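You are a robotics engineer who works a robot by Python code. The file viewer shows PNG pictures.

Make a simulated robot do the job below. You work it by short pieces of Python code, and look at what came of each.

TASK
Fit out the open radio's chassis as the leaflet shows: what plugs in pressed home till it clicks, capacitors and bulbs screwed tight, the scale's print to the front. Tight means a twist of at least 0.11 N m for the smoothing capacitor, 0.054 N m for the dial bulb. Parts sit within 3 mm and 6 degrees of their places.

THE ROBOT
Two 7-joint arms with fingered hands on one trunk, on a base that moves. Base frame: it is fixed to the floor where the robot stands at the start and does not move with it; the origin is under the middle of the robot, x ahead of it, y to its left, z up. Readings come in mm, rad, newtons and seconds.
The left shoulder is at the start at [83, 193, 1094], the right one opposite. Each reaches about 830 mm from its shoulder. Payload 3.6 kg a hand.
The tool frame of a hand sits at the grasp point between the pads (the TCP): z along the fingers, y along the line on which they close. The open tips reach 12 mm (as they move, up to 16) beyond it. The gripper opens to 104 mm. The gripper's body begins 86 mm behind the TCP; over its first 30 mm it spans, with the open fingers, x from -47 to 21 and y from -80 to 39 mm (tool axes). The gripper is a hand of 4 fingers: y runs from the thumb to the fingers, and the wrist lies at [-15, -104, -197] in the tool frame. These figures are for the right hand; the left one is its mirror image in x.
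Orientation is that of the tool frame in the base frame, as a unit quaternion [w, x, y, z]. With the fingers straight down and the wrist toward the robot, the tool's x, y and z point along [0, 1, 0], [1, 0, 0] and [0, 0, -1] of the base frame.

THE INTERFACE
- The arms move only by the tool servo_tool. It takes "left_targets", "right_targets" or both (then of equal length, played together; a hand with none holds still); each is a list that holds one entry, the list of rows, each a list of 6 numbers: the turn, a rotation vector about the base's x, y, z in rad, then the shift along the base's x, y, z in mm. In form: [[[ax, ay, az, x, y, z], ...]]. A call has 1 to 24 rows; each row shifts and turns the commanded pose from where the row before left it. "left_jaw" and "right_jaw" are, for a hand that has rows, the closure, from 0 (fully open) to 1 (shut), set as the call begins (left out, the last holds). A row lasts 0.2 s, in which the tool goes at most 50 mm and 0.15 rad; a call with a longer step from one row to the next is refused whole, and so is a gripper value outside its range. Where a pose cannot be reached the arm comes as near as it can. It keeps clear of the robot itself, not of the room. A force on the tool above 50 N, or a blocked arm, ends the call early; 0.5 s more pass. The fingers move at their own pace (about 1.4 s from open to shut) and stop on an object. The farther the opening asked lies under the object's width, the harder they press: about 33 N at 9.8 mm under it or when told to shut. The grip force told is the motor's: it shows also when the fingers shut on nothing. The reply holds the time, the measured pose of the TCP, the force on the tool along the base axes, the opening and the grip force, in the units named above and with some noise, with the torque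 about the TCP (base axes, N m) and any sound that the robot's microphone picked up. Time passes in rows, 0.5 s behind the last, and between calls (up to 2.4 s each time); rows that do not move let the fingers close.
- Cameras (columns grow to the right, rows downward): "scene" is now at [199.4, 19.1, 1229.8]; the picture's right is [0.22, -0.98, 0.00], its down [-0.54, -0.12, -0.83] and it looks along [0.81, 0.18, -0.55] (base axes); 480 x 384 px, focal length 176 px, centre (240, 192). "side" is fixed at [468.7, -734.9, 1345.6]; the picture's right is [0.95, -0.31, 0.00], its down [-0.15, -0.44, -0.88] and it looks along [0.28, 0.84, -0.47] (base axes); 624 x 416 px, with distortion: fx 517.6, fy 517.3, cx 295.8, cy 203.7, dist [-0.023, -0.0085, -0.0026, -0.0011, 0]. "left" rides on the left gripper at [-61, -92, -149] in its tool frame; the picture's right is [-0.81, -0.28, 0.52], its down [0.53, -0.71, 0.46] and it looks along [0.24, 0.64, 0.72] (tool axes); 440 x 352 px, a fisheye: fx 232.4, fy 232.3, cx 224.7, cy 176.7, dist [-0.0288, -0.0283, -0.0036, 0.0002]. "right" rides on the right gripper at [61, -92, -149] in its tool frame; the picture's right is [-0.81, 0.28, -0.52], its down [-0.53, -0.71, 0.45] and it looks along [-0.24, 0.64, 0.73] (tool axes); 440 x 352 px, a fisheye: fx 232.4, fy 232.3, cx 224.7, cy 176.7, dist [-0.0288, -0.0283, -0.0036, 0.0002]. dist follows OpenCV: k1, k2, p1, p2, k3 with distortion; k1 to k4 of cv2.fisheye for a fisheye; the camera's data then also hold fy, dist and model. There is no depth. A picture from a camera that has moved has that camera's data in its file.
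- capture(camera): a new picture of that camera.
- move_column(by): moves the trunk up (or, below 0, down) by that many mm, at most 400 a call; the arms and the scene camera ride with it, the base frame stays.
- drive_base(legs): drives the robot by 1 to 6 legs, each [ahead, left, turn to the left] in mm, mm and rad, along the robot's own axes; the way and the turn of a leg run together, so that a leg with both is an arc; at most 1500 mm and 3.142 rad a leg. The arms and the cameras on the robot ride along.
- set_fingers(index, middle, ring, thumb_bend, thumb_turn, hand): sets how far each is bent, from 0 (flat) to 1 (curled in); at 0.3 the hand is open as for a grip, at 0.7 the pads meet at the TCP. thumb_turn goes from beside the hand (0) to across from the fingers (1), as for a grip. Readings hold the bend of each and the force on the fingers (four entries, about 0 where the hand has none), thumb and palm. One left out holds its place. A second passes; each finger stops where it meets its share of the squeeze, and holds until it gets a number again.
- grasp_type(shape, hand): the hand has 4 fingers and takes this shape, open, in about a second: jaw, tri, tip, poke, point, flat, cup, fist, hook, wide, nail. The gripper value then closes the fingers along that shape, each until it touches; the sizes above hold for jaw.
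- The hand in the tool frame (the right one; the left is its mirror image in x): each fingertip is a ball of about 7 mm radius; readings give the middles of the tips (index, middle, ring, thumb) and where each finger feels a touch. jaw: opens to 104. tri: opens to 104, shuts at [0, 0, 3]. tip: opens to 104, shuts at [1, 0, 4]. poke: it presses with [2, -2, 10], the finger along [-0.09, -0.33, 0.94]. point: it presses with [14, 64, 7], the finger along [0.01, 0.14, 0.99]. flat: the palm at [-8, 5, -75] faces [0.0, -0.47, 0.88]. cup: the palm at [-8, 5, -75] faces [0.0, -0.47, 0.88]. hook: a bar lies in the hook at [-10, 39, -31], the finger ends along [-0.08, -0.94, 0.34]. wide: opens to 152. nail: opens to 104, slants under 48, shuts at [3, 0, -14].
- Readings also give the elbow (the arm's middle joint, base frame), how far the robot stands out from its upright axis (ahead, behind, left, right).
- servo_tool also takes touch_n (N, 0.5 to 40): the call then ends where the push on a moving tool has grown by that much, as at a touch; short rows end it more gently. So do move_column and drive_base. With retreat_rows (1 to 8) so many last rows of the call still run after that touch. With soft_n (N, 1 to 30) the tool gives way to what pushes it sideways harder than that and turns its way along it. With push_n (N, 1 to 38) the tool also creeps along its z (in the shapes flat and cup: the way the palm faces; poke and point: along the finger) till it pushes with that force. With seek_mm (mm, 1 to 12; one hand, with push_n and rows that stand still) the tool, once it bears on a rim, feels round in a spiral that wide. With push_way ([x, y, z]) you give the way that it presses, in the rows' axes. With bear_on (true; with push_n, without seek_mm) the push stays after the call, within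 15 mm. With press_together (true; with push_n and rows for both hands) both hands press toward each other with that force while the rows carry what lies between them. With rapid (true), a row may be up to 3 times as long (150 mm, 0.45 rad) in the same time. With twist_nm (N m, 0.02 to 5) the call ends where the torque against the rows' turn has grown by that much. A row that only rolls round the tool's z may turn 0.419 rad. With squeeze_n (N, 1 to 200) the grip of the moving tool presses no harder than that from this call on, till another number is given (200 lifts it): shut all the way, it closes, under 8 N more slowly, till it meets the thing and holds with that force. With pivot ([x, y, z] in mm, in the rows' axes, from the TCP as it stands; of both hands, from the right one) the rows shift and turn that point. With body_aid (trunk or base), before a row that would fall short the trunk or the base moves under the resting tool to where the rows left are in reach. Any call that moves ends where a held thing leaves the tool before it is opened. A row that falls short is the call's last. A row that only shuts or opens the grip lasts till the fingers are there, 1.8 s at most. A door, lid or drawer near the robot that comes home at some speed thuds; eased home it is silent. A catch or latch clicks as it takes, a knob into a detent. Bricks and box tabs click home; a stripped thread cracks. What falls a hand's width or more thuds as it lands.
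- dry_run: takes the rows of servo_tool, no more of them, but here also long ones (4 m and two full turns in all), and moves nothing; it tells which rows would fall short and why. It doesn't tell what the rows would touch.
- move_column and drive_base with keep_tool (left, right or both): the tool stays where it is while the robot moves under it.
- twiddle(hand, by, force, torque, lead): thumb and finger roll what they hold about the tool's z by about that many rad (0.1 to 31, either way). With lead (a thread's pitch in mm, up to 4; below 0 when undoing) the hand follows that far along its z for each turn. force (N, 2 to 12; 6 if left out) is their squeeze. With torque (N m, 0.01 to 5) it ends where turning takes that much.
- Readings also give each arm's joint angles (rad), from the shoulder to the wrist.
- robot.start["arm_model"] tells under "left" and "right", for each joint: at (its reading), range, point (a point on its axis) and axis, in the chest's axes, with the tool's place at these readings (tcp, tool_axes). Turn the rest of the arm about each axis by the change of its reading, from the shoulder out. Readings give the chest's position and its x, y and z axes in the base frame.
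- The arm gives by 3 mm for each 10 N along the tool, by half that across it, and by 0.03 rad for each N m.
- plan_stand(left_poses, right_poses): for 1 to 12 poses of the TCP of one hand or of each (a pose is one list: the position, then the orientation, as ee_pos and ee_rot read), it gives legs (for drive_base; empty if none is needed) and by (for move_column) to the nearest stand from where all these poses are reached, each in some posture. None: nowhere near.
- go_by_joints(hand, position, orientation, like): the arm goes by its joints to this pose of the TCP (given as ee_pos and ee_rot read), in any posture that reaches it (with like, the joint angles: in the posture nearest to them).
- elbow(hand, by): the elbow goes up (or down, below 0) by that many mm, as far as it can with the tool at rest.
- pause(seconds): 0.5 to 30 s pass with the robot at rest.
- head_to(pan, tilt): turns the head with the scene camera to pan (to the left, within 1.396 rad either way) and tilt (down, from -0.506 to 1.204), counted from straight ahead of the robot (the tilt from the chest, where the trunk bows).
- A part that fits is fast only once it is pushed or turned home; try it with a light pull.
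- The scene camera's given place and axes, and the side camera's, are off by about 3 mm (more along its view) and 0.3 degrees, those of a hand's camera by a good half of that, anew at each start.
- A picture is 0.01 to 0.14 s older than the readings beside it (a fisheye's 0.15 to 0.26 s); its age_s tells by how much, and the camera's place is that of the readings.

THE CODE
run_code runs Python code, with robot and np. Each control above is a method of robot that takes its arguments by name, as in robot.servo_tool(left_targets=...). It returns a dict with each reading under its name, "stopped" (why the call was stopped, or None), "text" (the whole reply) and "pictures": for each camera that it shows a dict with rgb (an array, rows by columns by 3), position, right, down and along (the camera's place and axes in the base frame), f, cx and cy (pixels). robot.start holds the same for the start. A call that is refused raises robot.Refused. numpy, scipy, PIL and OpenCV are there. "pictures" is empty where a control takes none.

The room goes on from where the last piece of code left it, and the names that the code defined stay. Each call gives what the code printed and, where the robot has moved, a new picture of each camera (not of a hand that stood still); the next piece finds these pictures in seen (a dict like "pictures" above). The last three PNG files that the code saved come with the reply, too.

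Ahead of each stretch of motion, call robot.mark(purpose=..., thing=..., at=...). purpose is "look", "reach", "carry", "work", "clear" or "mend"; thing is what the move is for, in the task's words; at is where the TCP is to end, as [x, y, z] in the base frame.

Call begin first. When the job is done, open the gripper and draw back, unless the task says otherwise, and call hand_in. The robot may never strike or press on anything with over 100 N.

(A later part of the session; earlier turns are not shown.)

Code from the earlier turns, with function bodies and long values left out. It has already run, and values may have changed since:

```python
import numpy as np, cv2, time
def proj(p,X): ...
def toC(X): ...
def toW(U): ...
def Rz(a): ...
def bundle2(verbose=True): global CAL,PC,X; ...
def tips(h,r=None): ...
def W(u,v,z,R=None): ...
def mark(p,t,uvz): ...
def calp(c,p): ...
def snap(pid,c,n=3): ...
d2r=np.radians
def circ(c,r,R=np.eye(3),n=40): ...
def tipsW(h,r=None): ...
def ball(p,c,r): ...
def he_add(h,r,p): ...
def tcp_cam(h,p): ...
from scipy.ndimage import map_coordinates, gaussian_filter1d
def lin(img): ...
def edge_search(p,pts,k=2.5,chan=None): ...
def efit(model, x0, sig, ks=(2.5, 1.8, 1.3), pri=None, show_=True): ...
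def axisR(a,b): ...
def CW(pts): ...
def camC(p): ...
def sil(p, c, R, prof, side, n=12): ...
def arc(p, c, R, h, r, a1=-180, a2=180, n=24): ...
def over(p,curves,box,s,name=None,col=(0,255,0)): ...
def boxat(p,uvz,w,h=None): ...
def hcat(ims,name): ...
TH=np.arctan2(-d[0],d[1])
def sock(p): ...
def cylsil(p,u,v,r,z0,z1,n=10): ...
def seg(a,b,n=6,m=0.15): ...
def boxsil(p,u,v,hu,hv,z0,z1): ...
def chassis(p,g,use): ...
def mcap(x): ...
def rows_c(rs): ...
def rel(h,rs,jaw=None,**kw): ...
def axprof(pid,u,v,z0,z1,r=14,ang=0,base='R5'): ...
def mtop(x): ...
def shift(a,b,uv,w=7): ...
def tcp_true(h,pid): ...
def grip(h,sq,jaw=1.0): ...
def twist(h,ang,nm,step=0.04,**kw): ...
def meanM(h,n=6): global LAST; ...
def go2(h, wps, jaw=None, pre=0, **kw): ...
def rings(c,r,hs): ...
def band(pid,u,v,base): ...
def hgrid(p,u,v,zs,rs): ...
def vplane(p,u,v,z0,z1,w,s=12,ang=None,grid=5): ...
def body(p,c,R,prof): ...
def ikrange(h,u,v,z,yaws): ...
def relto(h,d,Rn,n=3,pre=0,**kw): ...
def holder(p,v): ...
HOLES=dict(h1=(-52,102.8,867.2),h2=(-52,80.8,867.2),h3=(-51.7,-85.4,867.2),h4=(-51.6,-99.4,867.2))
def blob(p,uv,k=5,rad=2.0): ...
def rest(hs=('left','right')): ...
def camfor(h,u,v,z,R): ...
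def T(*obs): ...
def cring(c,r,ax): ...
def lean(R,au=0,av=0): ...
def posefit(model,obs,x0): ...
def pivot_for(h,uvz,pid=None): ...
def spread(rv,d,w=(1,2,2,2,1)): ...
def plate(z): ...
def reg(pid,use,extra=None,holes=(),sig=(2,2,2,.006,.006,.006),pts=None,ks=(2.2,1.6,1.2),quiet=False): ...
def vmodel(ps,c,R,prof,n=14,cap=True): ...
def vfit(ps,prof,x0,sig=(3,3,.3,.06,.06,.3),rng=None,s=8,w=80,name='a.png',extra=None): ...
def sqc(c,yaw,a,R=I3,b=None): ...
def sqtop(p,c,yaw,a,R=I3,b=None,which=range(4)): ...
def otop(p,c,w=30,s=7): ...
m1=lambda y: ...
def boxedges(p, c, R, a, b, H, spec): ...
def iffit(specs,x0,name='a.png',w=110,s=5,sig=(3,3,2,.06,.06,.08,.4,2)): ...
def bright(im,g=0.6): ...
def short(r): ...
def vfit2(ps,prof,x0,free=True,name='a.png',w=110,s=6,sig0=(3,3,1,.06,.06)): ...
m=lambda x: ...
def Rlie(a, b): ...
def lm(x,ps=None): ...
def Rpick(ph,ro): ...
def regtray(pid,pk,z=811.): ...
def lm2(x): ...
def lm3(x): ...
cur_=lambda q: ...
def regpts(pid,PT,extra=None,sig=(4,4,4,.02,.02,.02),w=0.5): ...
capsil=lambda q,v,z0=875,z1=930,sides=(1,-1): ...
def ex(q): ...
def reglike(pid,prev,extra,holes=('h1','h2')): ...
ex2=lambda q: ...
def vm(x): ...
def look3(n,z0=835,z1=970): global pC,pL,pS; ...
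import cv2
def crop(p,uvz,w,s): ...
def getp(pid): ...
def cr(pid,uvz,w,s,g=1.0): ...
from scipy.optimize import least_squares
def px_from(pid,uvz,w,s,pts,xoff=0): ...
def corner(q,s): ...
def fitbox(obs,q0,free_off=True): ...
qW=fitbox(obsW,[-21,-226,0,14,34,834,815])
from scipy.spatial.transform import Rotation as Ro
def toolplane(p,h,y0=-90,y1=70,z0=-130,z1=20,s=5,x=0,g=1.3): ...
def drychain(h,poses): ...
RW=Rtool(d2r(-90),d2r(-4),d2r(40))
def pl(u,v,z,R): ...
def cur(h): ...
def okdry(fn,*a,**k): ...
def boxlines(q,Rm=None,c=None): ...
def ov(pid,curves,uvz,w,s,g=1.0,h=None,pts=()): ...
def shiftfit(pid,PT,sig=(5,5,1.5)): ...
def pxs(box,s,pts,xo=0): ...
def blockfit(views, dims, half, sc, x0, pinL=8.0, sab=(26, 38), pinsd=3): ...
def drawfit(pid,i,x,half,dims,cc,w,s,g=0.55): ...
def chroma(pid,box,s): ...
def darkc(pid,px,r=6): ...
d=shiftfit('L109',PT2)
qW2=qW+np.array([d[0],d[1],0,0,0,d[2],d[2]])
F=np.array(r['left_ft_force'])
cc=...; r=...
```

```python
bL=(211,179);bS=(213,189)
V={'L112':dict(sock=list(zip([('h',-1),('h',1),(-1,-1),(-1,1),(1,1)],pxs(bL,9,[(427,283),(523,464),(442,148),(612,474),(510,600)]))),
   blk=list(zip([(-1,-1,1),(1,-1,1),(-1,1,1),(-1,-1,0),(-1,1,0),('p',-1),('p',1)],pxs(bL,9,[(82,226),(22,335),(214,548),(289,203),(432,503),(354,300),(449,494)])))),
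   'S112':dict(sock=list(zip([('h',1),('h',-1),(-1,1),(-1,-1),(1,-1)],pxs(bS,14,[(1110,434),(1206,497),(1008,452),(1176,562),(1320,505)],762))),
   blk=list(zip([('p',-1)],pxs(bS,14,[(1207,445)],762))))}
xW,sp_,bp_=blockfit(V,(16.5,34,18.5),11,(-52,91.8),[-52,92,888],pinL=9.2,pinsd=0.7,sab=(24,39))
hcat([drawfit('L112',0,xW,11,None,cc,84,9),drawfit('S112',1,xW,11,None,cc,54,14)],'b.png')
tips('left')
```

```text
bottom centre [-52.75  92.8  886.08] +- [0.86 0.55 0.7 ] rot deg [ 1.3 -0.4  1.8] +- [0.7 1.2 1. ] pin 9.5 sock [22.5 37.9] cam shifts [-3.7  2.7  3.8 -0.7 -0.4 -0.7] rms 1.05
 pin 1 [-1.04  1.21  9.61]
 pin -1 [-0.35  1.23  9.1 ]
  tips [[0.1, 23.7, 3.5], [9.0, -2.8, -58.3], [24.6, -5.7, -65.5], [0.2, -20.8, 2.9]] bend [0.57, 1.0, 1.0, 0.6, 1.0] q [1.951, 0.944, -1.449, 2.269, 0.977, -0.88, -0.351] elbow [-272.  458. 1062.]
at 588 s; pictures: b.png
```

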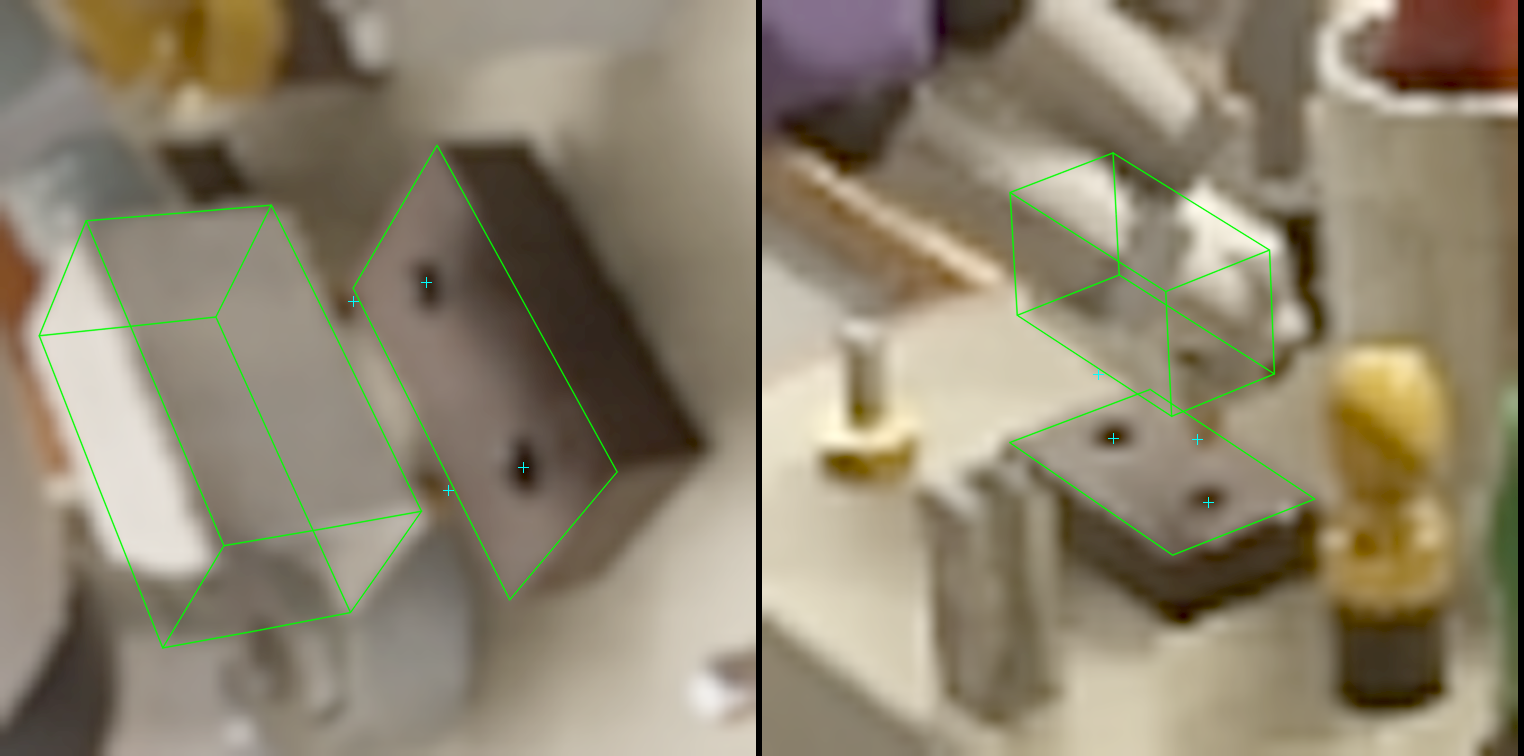

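```python
def latoff(pid,hole,hpx,ppx):
    p=PC[pid];H=np.array(hole,float);e=toC(np.array(p['position']))-H
    t=np.array([-e[1],e[0],0]);t/=np.linalg.norm(t)
    o=hpx-proj(p,toW(H)).ravel()
    r=least_squares(lambda x: proj(p,toW(H+x[0]*t+[0,0,x[1]])).ravel()+o-ppx,[0,5])
    print(pid,'t',t[:2].round(2),'lat',r.x[0].round(2),'height',r.x[1].round(1));return t[:2],r.x[0]
a=pxs(bL,9,[(427,283),(354,300),(523,464),(449,494)]);b=pxs(bS,14,[(1206,497),(1207,445)],762)
o=[latoff('L112',HOLES['h2'],a[0],a[1]),latoff('L112',HOLES['h1'],a[2],a[3]),latoff('S112',HOLES['h2'],b[0],b[1])]
print(np.linalg.lstsq(np.array([x[0] for x in o]),np.array([x[1] for x in o]),rcond=None)[0])
xW,sp_,bp_=blockfit(V,(16.5,34,20),11,(-52,91.8),[-52,92,888],pinL=9.2,pinsd=0.7,sab=(24,39))
hcat([chroma('L112',(240,202,280,242),12),chroma('S112',(230,208,254,232),20)],'a.png')
```

```text
L112 t [-0.55 -0.84] lat -0.62 height 8.8
L112 t [-0.45 -0.89] lat -1.32 height 8.9
S112 t [ 0.84 -0.55] lat 0.49 height 7.8
[0.92  0.588]
bottom centre [-52.3   92.51 885.41] +- [0.86 0.55 0.71] rot deg [ 0.9 -1.2  1. ] +- [0.7 1.2 1. ] pin 9.2 sock [22.7 38.3] cam shifts [-2.   1.7  2.4 -0.7 -0.3 -0.7] rms 0.74
 pin 1 [-0.31  0.85  9.12]
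 pin -1 [0.09 0.85 8.79]
at 588 s; pictures: a.png
```

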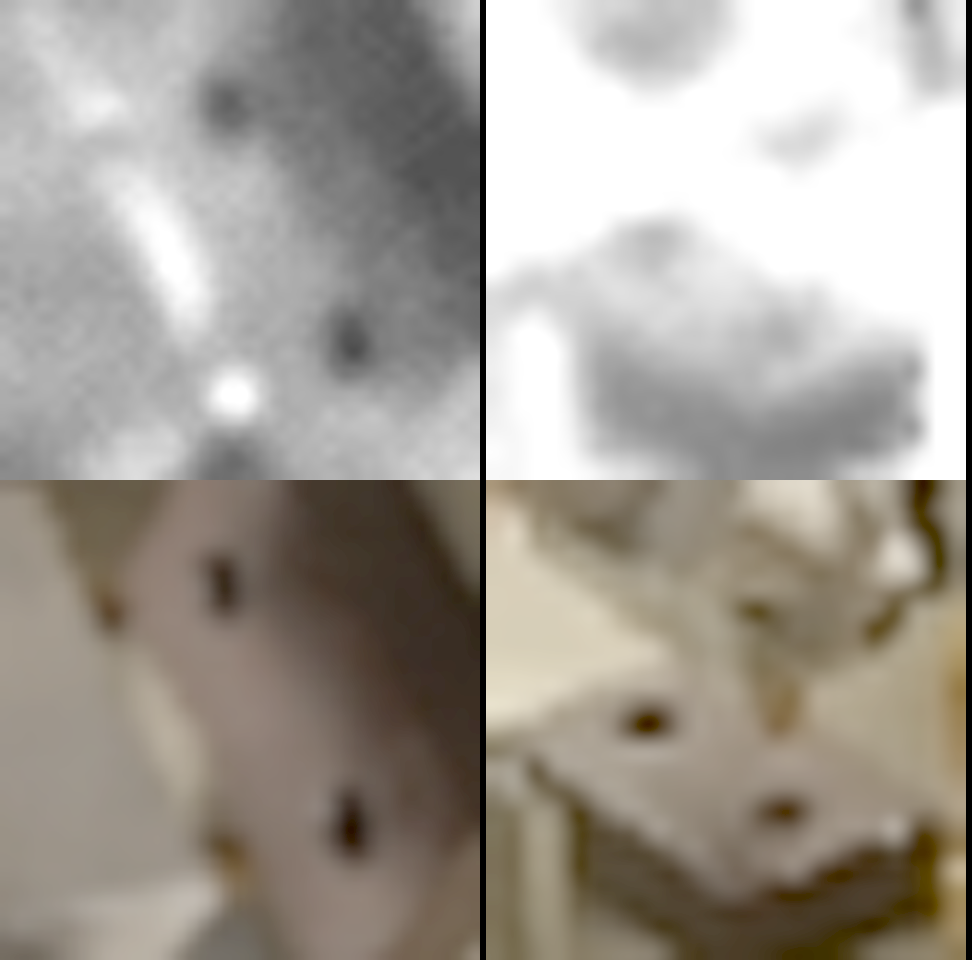

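```python
mark('carry','white block',(-56,93,896))
r=rel('left',[(-0.4,-0.5,-3),(-0.1,-0.2,-2),(0,0,-1.3),(0,0,0),(0,0,0),(0,0,0)])
snap('L113','left',6);snap('S113','side',6)
hcat([ov('L113',[],cc,84,9,0.6),ov('S113',[],cc,54,14,0.6)],'a.png')
print(boxat(PC['L113'],cc,84),boxat(PC['S113'],cc,54))
```

```text
t 588.8 stopped: None left joints allow a turn about the tool's z of: [4.014, -3.142]
  l uvz [-55.5  92.1 896.3] rot [ 34.6 -28.5 -87.5] F [ 0.8  0.7 -0.6] M [-0.02  -0.024 -0.04 ] w 29.0 g 14.8 ff [14.2, 0.1, 0.0, 0.0, 14.1, 0.0]
   meanF [-0.17  0.06 -0.24]
(203, 180, 287, 264) (213, 189, 267, 243)
at 589 s; pictures: scene, left, side, a.png
```

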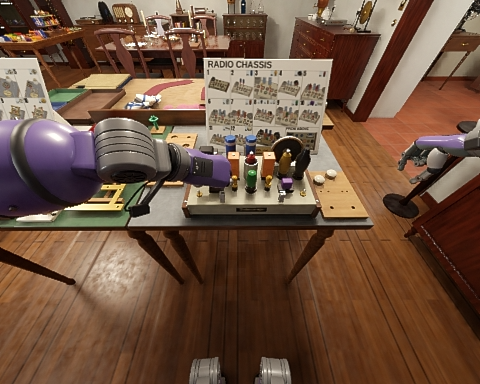

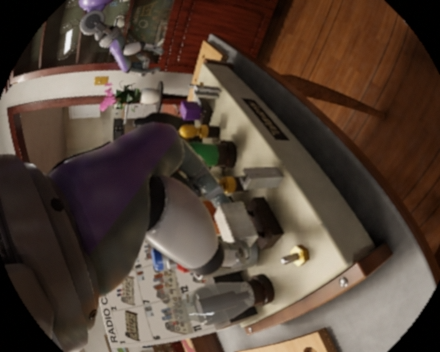

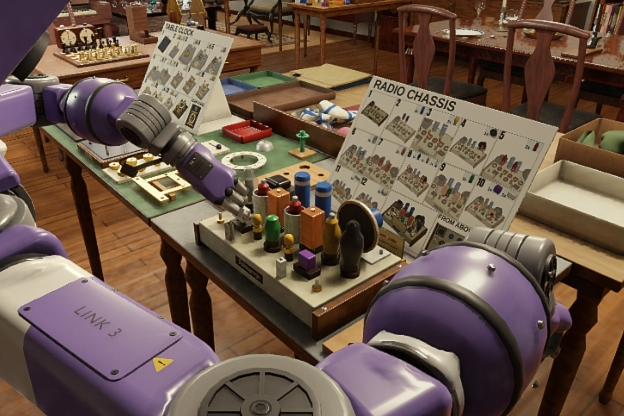

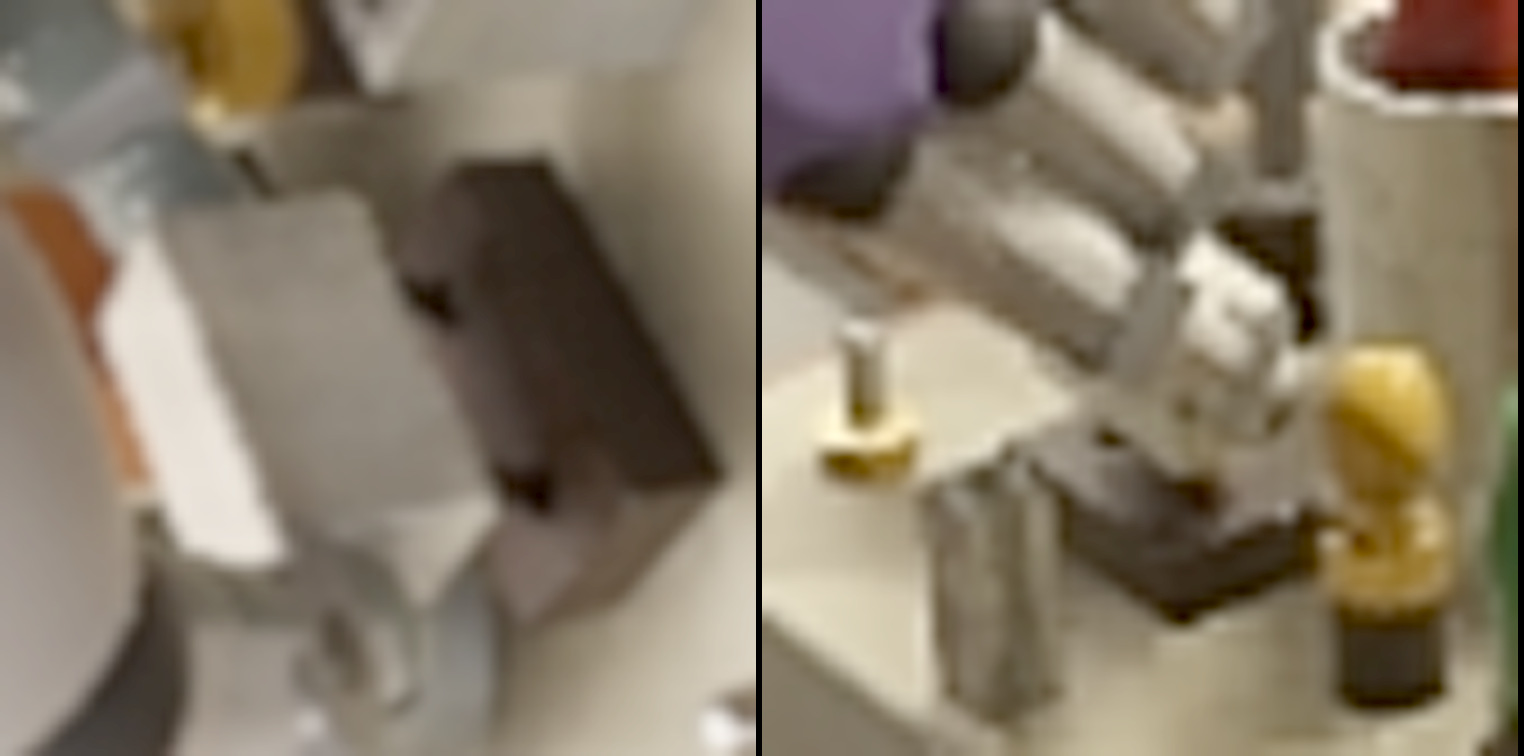

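```python
mark('work','white block',(-55.2,92.6,885))
r=rel('left',[(0.3,0.5,-0.5)]+[(0,0,-1.5)]*11,touch_n=5)
print([l for l in r['text'].split('\n') if 'heard' in l])
snap('L114','left',5);snap('S114','side',5)
hcat([ov('L114',[],cc,84,9,0.6),ov('S114',[],cc,54,14,0.6)],'a.png')
```

```text
t 590.7 stopped: stopped in row 7 (left hand): the force on the tool changed by as much as was asked; the commanded pose now lies on the row's line, as far along as the tool got left joints allow a turn about the tool's z of: [4.014, -3.142] | stopped in row 7 (left hand): the force on the tool changed by as much as was asked; the commanded pose now lies on the row's line, as far along as the tool got
  l uvz [-57.1  92.7 892.3] rot [ 34.5 -28.4 -87.5] F [0.7 0.2 0.6] M [-0.022 -0.002  0.   ] w 28.9 g 14.8 ff [14.2, 0.1, 0.0, 0.0, 14.3, 0.0]
[]
at 591 s; pictures: scene, left, side, a.png
```

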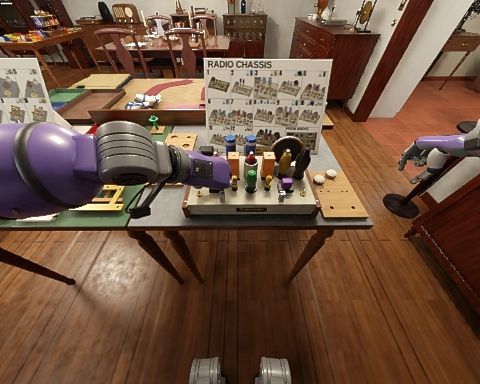

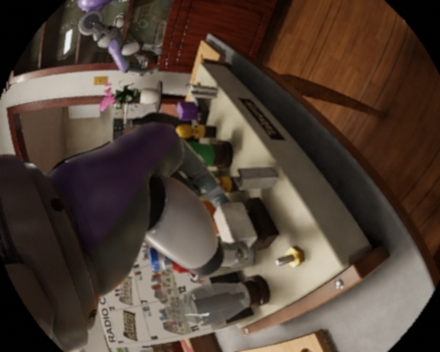

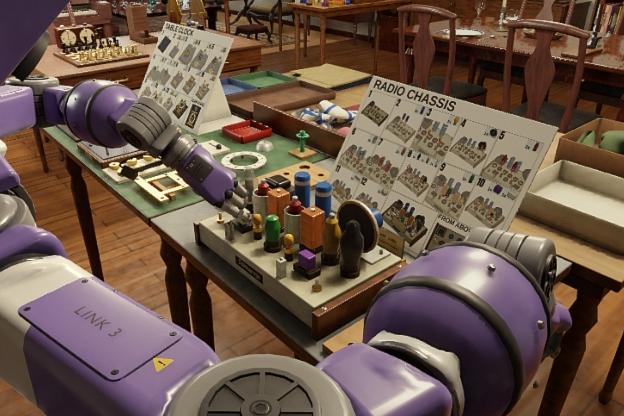

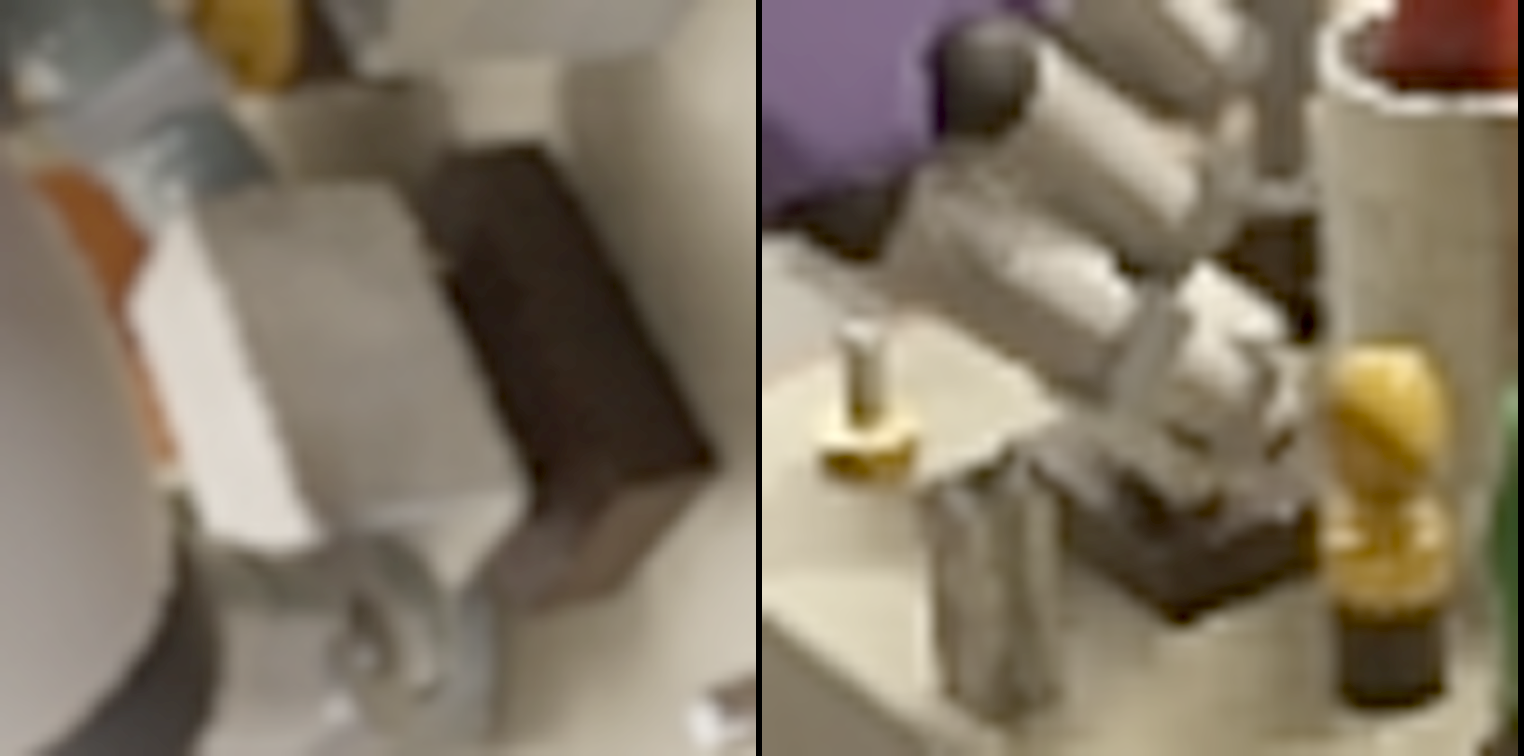

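```python
def lk(pa,pb,box,init=(0,0)):
    A=PC[pa]['rgb'].astype(np.float32).mean(2);B=PC[pb]['rgb'].astype(np.float32).mean(2)
    x0,y0,x1,y1=box;Y,X=np.mgrid[y0:y1,x0:x1]
    a=A[y0:y1,x0:x1];a=(a-a.mean())/a.std()
    def res(d):
        b=map_coordinates(B,[Y+d[1],X+d[0]],order=3);return ((b-b.mean())/b.std()-a).ravel()
    r=least_squares(res,np.array(init,float)+0.01,diff_step=1e-2);return r.x.round(2),np.sqrt(np.mean(r.fun**2)).round(2)
sS=lk('S112','S114',(222,190,250,212),(0,6));print('S hand 112->114',sS)
sS2=lk('S112','S113',(222,190,250,212),(0,4));print('S hand 112->113',sS2)
print('S fixed',lk('S112','S114',(215,211,226,224)))
sL=lk('L112','L114',(268,192,293,236),(-12,2));print('L socket 112->114',sL)
sL2=lk('L112','L113',(268,192,293,236),(-7,2));print('L socket 112->113',sL2)
print('L block',lk('L112','L114',(213,203,240,240)))
for s_,l_ in ((sS2,sL2),(sS,sL)):
    o=[latoff('L112',HOLES['h2'],a[0],a[1]-l_[0]),latoff('L112',HOLES['h1'],a[2],a[3]-l_[0]),latoff('S112',HOLES['h2'],b[0],b[1]+s_[0])]
    print(np.linalg.lstsq(np.array([x[0] for x in o]),np.array([x[1] for x in o]),rcond=None)[0])
```

```text
S hand 112->114 (array([-0.06,  5.98]), np.float32(0.55))
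S hand 112->113 (array([0.02, 3.83]), np.float32(0.52))
S fixed (array([-0.03, -0.03]), np.float32(0.21))
L socket 112->114 (array([-10.49,   4.13]), np.float32(0.37))
L socket 112->113 (array([-6.09,  3.12]), np.float32(0.24))
L block (array([-0.4 ,  0.63]), np.float32(0.16))
L112 t [-0.55 -0.84] lat 1.36 height 2.0
L112 t [-0.45 -0.89] lat 0.21 height 2.2
S112 t [ 0.84 -0.55] lat 0.16 height -0.3
[-0.355 -0.703]
L112 t [-0.55 -0.84] lat 1.7 height -2.9
L112 t [-0.45 -0.89] lat 0.26 height -2.5
S112 t [ 0.84 -0.55] lat -0.2 height -4.8
[-0.783 -0.684]
at 591 s; pictures: none, as the robot has not moved
```

```python
mark('work','white block',(-55.5,93,885))
r=rel('left',[(0.7,0.4,-0.3)]+[(0,0,-1.4)]*10,touch_n=8)
print([l for l in r['text'].split('\n') if 'heard' in l])
snap('L115','left',5);snap('S115','side',5)
hcat([ov('L115',[],cc,84,9,0.6),ov('S115',[],cc,54,14,0.6)],'a.png')
```

```text
t 592.6 stopped: stopped in row 7 (left hand): the force on the tool changed by as much as was asked; the commanded pose now lies on the row's line, as far along as the tool got left joints allow a turn about the tool's z of: [4.014, -3.142] | stopped in row 7 (left hand): the force on the tool changed by as much as was asked; the commanded pose now lies on the row's line, as far along as the tool got
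  l uvz [-55.8  92.5 890.6] rot [ 34.5 -28.9 -87.5] F [0.4 0.8 1.6] M [-0.007 -0.019  0.   ] w 28.9 g 14.7 ff [14.5, 0.1, 0.0, 0.1, 14.5, 0.1]
[]
at 593 s; pictures: scene, side, a.png
```

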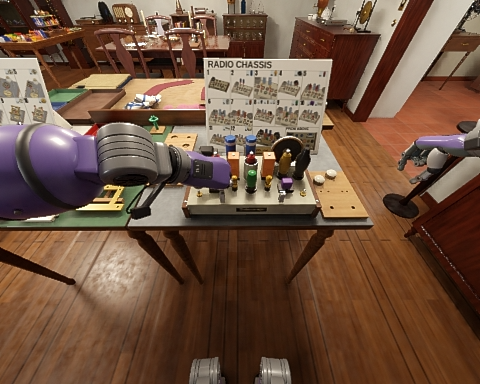

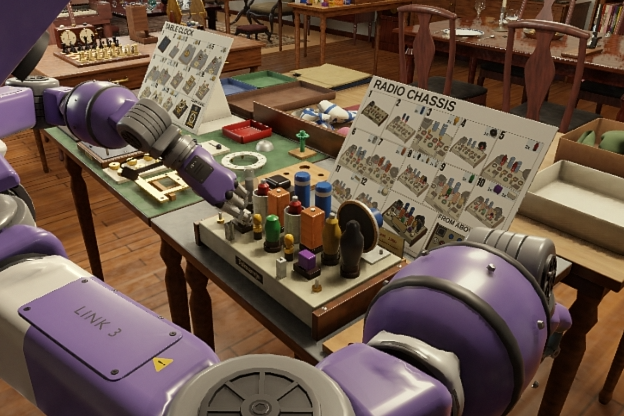

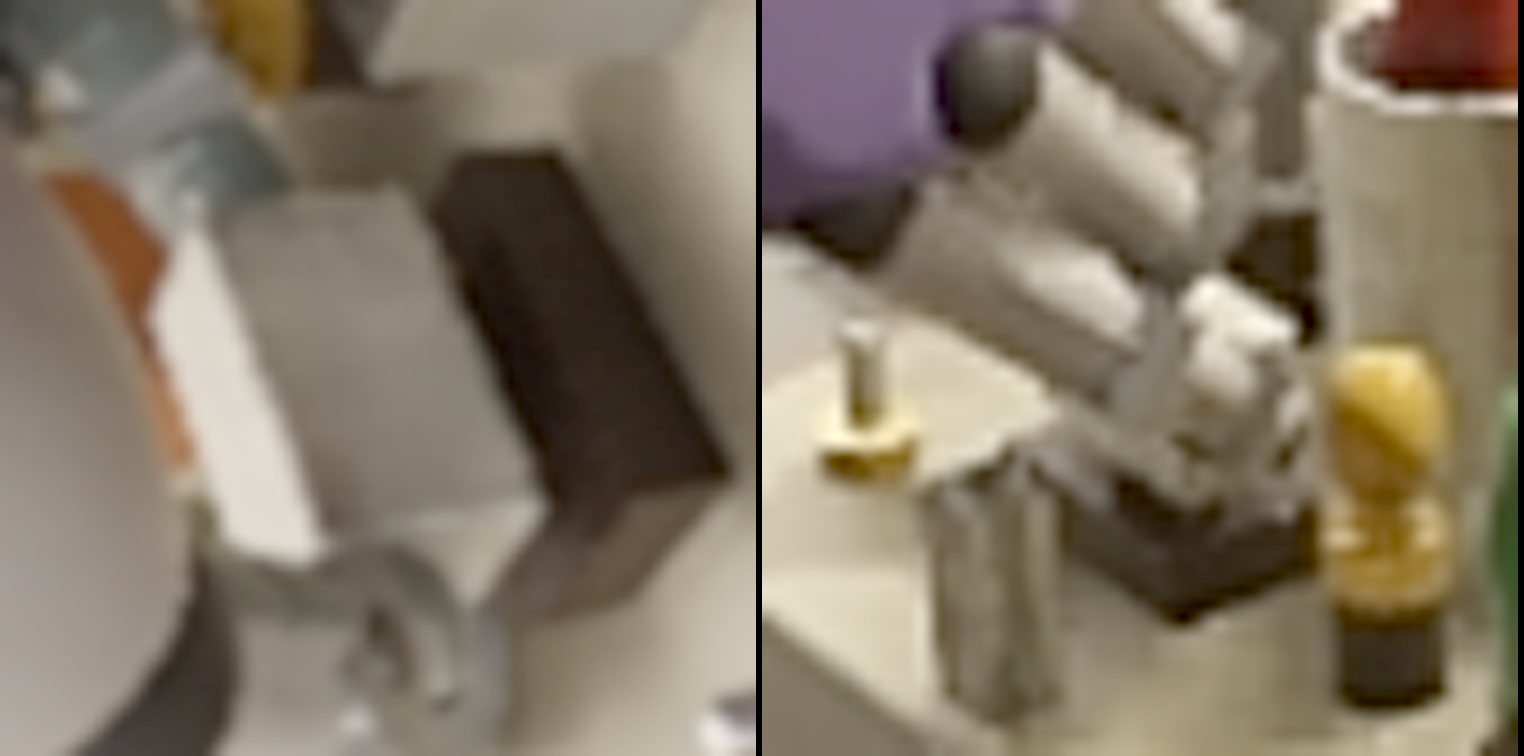

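```python
snap('R115','right',6);snap('C115','scene',6);snap('L115','left',8);snap('S115','side',8)
a1=otop('R115',(-20,-255,811),w=55,s=7) if False else None
def ot(pid,c,w,s,g=0.8):
    us=c[0]+np.arange(w,-w,-1/s);vs=c[1]+np.arange(w,-w,-1/s)
    Vv,U=np.meshgrid(vs,us)
    X=np.stack([U.ravel(),Vv.ravel(),np.full(U.size,c[2])],1)
    Xw=np.array([715.119,16.785,0])+X@Rz(TH).T
    px=proj(PC[pid],Xw).reshape(U.shape+(2,)).astype(np.float32)
    im=np.ascontiguousarray(bright(cv2.remap(PC[pid]['rgb'],px[...,0],px[...,1],cv2.INTER_CUBIC),g))
    for k in range(-int(w//10)*10,int(w)+1,10):
        t=int((w-k)*s);cv2.line(im,(t,0),(t,8),(0,255,0));cv2.line(im,(0,t),(8,t),(0,255,0))
        cv2.putText(im,str(round(c[1]+k)),(t-12,22),0,0.35,(0,255,0));cv2.putText(im,str(round(c[0]+k)),(10,t+4),0,0.35,(0,255,0))
    return im
hcat([ot('R115',(-20,-255,811),55,7),ot('L101',(-52,92,867.2),27.5,14)],'a.png')
hcat([ov('L115',[],cc,70,11,0.45),ov('S115',[],cc,44,17.5,0.5)],'b.png');print(boxat(PC['L115'],cc,70),boxat(PC['S115'],cc,44))
tips('left')
```

```text
(204, 188, 274, 258) (218, 194, 262, 238)
  tips [[-0.2, 22.2, 4.0], [9.0, -2.8, -58.3], [24.6, -5.7, -65.5], [1.4, -22.0, 2.8]] bend [0.57, 1.0, 1.0, 0.6, 1.0] q [1.911, 0.941, -1.454, 2.265, 0.929, -0.862, -0.342] elbow [-269.  458. 1052.]
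at 593 s; pictures: a.png, b.png
```

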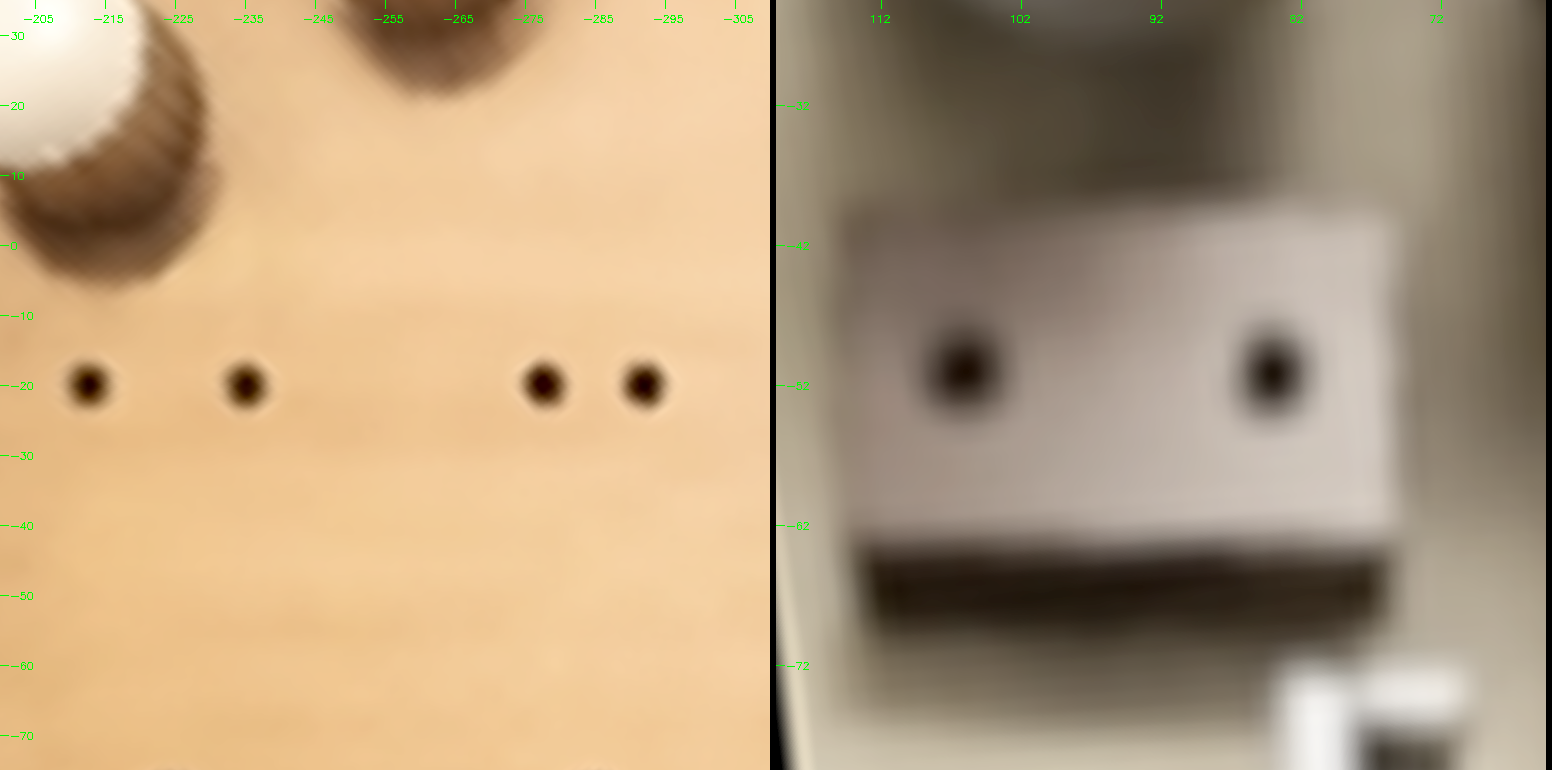

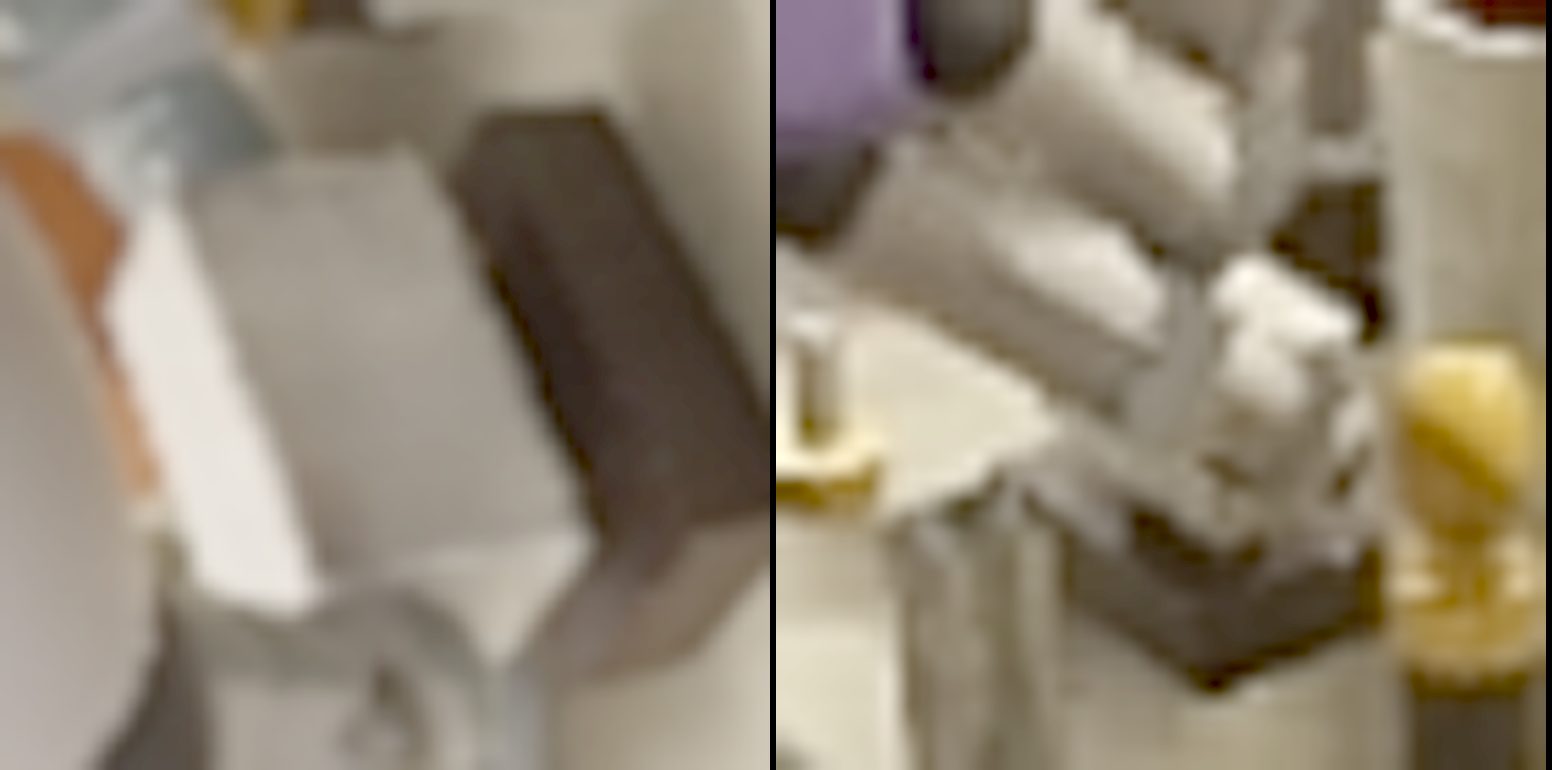

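```python
from scipy.ndimage import gaussian_filter
def findedge(pid,A,B,n=8,rng=2.0,t0=0.12,t1=0.88):
    p=PC[pid];im=p['rgb'].astype(float)
    ts=np.linspace(t0,t1,n);P=proj(p,np.array([toW(A+(B-A)*t) for t in ts]))
    dvec=P[-1]-P[0];dvec/=np.linalg.norm(dvec);nv=np.array([-dvec[1],dvec[0]])
    ss=np.arange(-rng-1,rng+1.01,0.1);out=[]
    for t,c in zip(ts,P):
        prof=0
        for k in (-1,0,1):
            Q=c+k*0.7*dvec+ss[:,None]*nv
            prof=prof+np.stack([map_coordinates(im[...,ch],[Q[:,1],Q[:,0]],order=3,prefilter=False) for ch in range(3)],1)
        prof=(prof/3/255)**1.6
        g=np.linalg.norm(np.gradient(prof,axis=0),axis=1)[10:-10];i=np.argmax(g)
        if 0<i<len(g)-1: out.append((t,c+ss[10:-10][i]*nv,nv))
    return out
def Bp(x,dims,key):
    return x[:3]+Ro.from_rotvec(x[3:6]).as_matrix()@np.array([key[0]*dims[0]/2,key[1]*dims[1]/2,key[2]*dims[2]])
def Sp(sd,key,d): return np.array([-52+key[0]*sd[0]/2,91.8+key[1]*sd[1]/2,867.2-(1-key[2])*sd[2]])+d
BE=[((-1,-1,1),(-1,1,1),.1,.85),((1,-1,1),(1,1,1),.08,.5),((-1,-1,0),(-1,1,0),.1,.9),((-1,-1,1),(-1,-1,0),.5,.9),((-1,1,1),(-1,1,0),.45,.9),((-1,1,0),(1,1,0),.1,.7),((-1,-1,1),(1,-1,1),.55,.9)]
SE=[((-1,-1,0),(-1,1,0),.1,.9),((-1,-1,1),(-1,-1,0),.2,.85),((-1,1,1),(-1,1,0),.2,.85),((-1,1,0),(1,1,0),.1,.6),((-1,-1,1),(1,-1,1),.1,.4)]
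SE112=SE+[((-1,-1,1),(-1,1,1),.1,.6),((1,-1,1),(1,1,1),.55,.9)]
pids=['L112','L113','L114','L115']
z0=[885.4,879,875,874.5]
X=np.r_[16.5,34,20,23,38.3,11.2,np.concatenate([np.r_[-52.5,92.3,z,0,0,0,-2,1.7,2.4] for z in z0])]
def un(X,i): return X[6+9*i:12+9*i],X[12+9*i:15+9*i]
# initial alignment by hand-picked corners
picks={'L112':((211,179),9,[(82,226),(289,203),(432,503)],[(528,143),(708,448)]),'L113':((203,180),9,[(154,217),(361,194),(503,494)],[(548,160),(722,470)]),
'L114':((200,181),9,[(186,206),(388,182),(531,485)],[(540,146),(718,461)]),'L115':((204,188),11,[(182,192),(412,152),(594,540)],[(602,108),(818,495)])}
print([boxat(PC[p],cc,84) for p in pids])
```

```text
[(211, 179, 295, 263), (203, 180, 287, 264), (199, 182, 283, 266), (197, 181, 281, 265)]
at 593 s; pictures: none, as the robot has not moved
```

```python
picks['L114']=((199,182),)+picks['L114'][1:]
def res0(X):
    o=list((X[:6]-[16.5,34,20,23,38.3,11.2])/0.3)
    for i,pid in enumerate(pids):
        x,d=un(X,i);bx,s,bk,sk=picks[pid]
        for key,px in zip([(-1,-1,1),(-1,-1,0),(-1,1,0)],pxs(bx,s,bk)): o+=list(proj(PC[pid],toW(Bp(x,X[:3],key)+d)).ravel()-px)
        for key,px in zip([(-1,-1,0),(-1,1,0)],pxs(bx,s,sk)): o+=list(proj(PC[pid],toW(Sp(X[3:6],key,d))).ravel()-px)
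        o+=list((d-[-2,1.7,2.4])/2)+list(x[3:]/0.03)+list((x[:2]-[-52.3,92])/1.0)
    return np.array(o)
X=least_squares(res0,X).x
for it,rng in enumerate((2,1.5,1.2)):
    OB=[]
    for i,pid in enumerate(pids):
        x,d=un(X,i)
        for k1,k2,t0,t1 in BE:
            for t,px,nv in findedge(pid,Bp(x,X[:3],k1)+d,Bp(x,X[:3],k2)+d,6,rng,t0,t1): OB.append((i,'b',k1,k2,t,px,nv))
        for k1,k2,t0,t1 in (SE112 if pid=='L112' else SE):
            for t,px,nv in findedge(pid,Sp(X[3:6],k1,d),Sp(X[3:6],k2,d),6,rng,t0,t1): OB.append((i,'s',k1,k2,t,px,nv))
    def res1(X):
        o=list((X[:6]-[16.5,34,20,23,38.3,11.2])/0.7)
        for i,pid in enumerate(pids):
            x,d=un(X,i);o+=list((d-[-2,1.7,2.4])/2)+list(x[3:]/0.1)+list((x[:2]-[-52.3,92])/2.0)
            ob=[b_ for b_ in OB if b_[0]==i]
            P=[]
            for _,kind,k1,k2,t,px,nv in ob:
                A,B=(Bp(x,X[:3],k1)+d,Bp(x,X[:3],k2)+d) if kind=='b' else (Sp(X[3:6],k1,d),Sp(X[3:6],k2,d))
                P.append(A+(B-A)*t)
            Q=proj(PC[pid],np.array([715.119,16.785,0])+np.array(P)@Rz(TH).T)
            o+=[float((q-b_[5])@b_[6])/0.25 for q,b_ in zip(Q,ob)]
        return np.array(o)
    r=least_squares(res1,X,loss='soft_l1');X=r.x
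print('dims',X[:6].round(1),'rms',np.sqrt(np.mean(r.fun**2)).round(2))
ims=[]
for i,pid in enumerate(pids):
    x,d=un(X,i);Rm=Ro.from_rotvec(x[3:]).as_matrix()
    print(pid,x[:3].round(2),np.degrees(x[3:]).round(1),d.round(1),'pins',[(x[:3]+Rm@[0,k*11,-9.2]-[-52,91.8+k*11,867.2]).round(1) for k in (1,-1)])
    cv=[np.linspace(Bp(x,X[:3],a_),Bp(x,X[:3],b_),3)+d for a_,b_,_,_ in BE]+[np.linspace(Sp(X[3:6],a_,d),Sp(X[3:6],b_,d),3) for a_,b_,_,_ in SE112]
    ims.append(ov(pid,cv,cc,84,9,0.6))
hcat([ims[0],ims[3]],'a.png')
```

```text
dims [16.4 34.8 20.7 22.8 39.1 11.7] rms 0.78
L112 [-52.03  92.66 884.87] [3.5 0.  4.4] [-3.   2.2  3.3] pins [array([-0.9,  1.4,  9.2]), array([0.8, 1.5, 7.8])]
L113 [-53.8   91.28 878.52] [3.1 0.6 4.3] [-1.5  3.9  1.7] pins [array([-2.7, -0.1,  2.7]), array([-1.1,  0. ,  1.5])]
L114 [-52.93  91.73 874.15] [ 4.3 -1.4  3.5] [-2.1  2.9  2.5] pins [array([-1.4,  0.6, -1.4]), array([-0. ,  0.7, -3. ])]
L115 [-52.76  91.57 873.09] [3.6 1.3 2.9] [-2.   3.8  1.4] pins [array([-1.5,  0.3, -2.6]), array([-0.4,  0.4, -4. ])]
at 593 s; pictures: a.png
```

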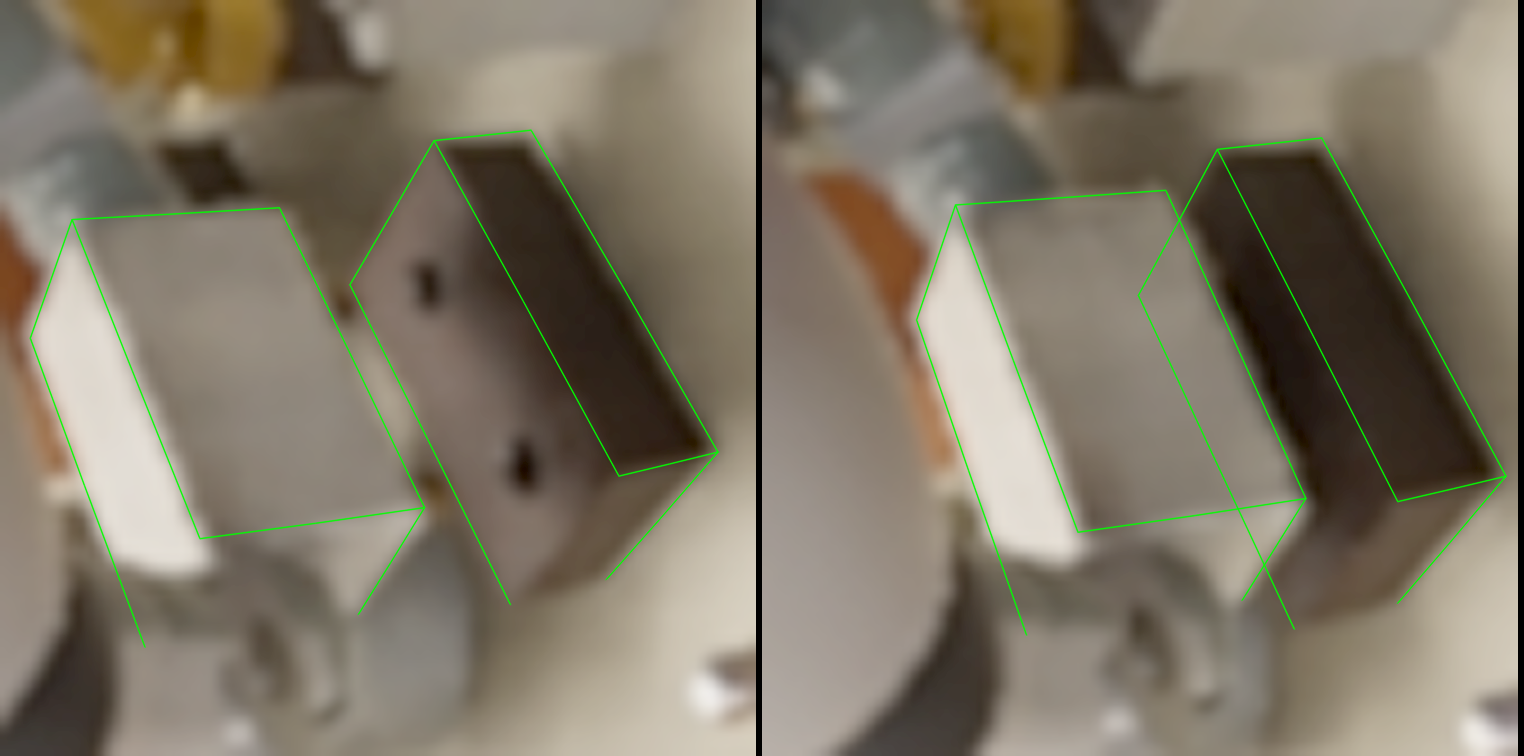

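```python
mark('work','white block',(-55.8,94,885))
piv=Rz(TH)@np.array([3.5,-1,-24.5])
r=rel('left',[(d2r(-1.75),0,d2r(-0.8),0,0,0.5),(d2r(-1.75),0,d2r(-0.8),-0.2,0,0.2)]+[(0,0,0,0,0,-1.4)]*9,pivot=list(piv),touch_n=6)
print([l for l in r['text'].split('\n') if 'heard' in l])
snap('L116','left',5);snap('S116','side',5)
hcat([ov('L116',[],cc,84,9,0.6),ov('S116',[],cc,54,14,0.6)],'a.png');print(boxat(PC['L116'],cc,84))
```

```text
t 594.4 stopped: stopped in row 6 (left hand): the force on the tool changed by as much as was asked; the commanded pose now lies on the row's line, as far along as the tool got left joints allow a turn about the tool's z of: [4.189, -3.142] | stopped in row 6 (left hand): the force on the tool changed by as much as was asked; the commanded pose now lies on the row's line, as far along as the tool got
  l uvz [-56.7  94.  891.1] rot [ 31.2 -32.  -87.7] F [0.2 0.6 1.8] M [ 0.059 -0.013  0.03 ] w 29.9 g 15.0 ff [15.0, 0.0, 0.0, 0.0, 15.2, 0.1]
[]
(197, 180, 281, 264)
at 594 s; pictures: scene, left, side, a.png
```

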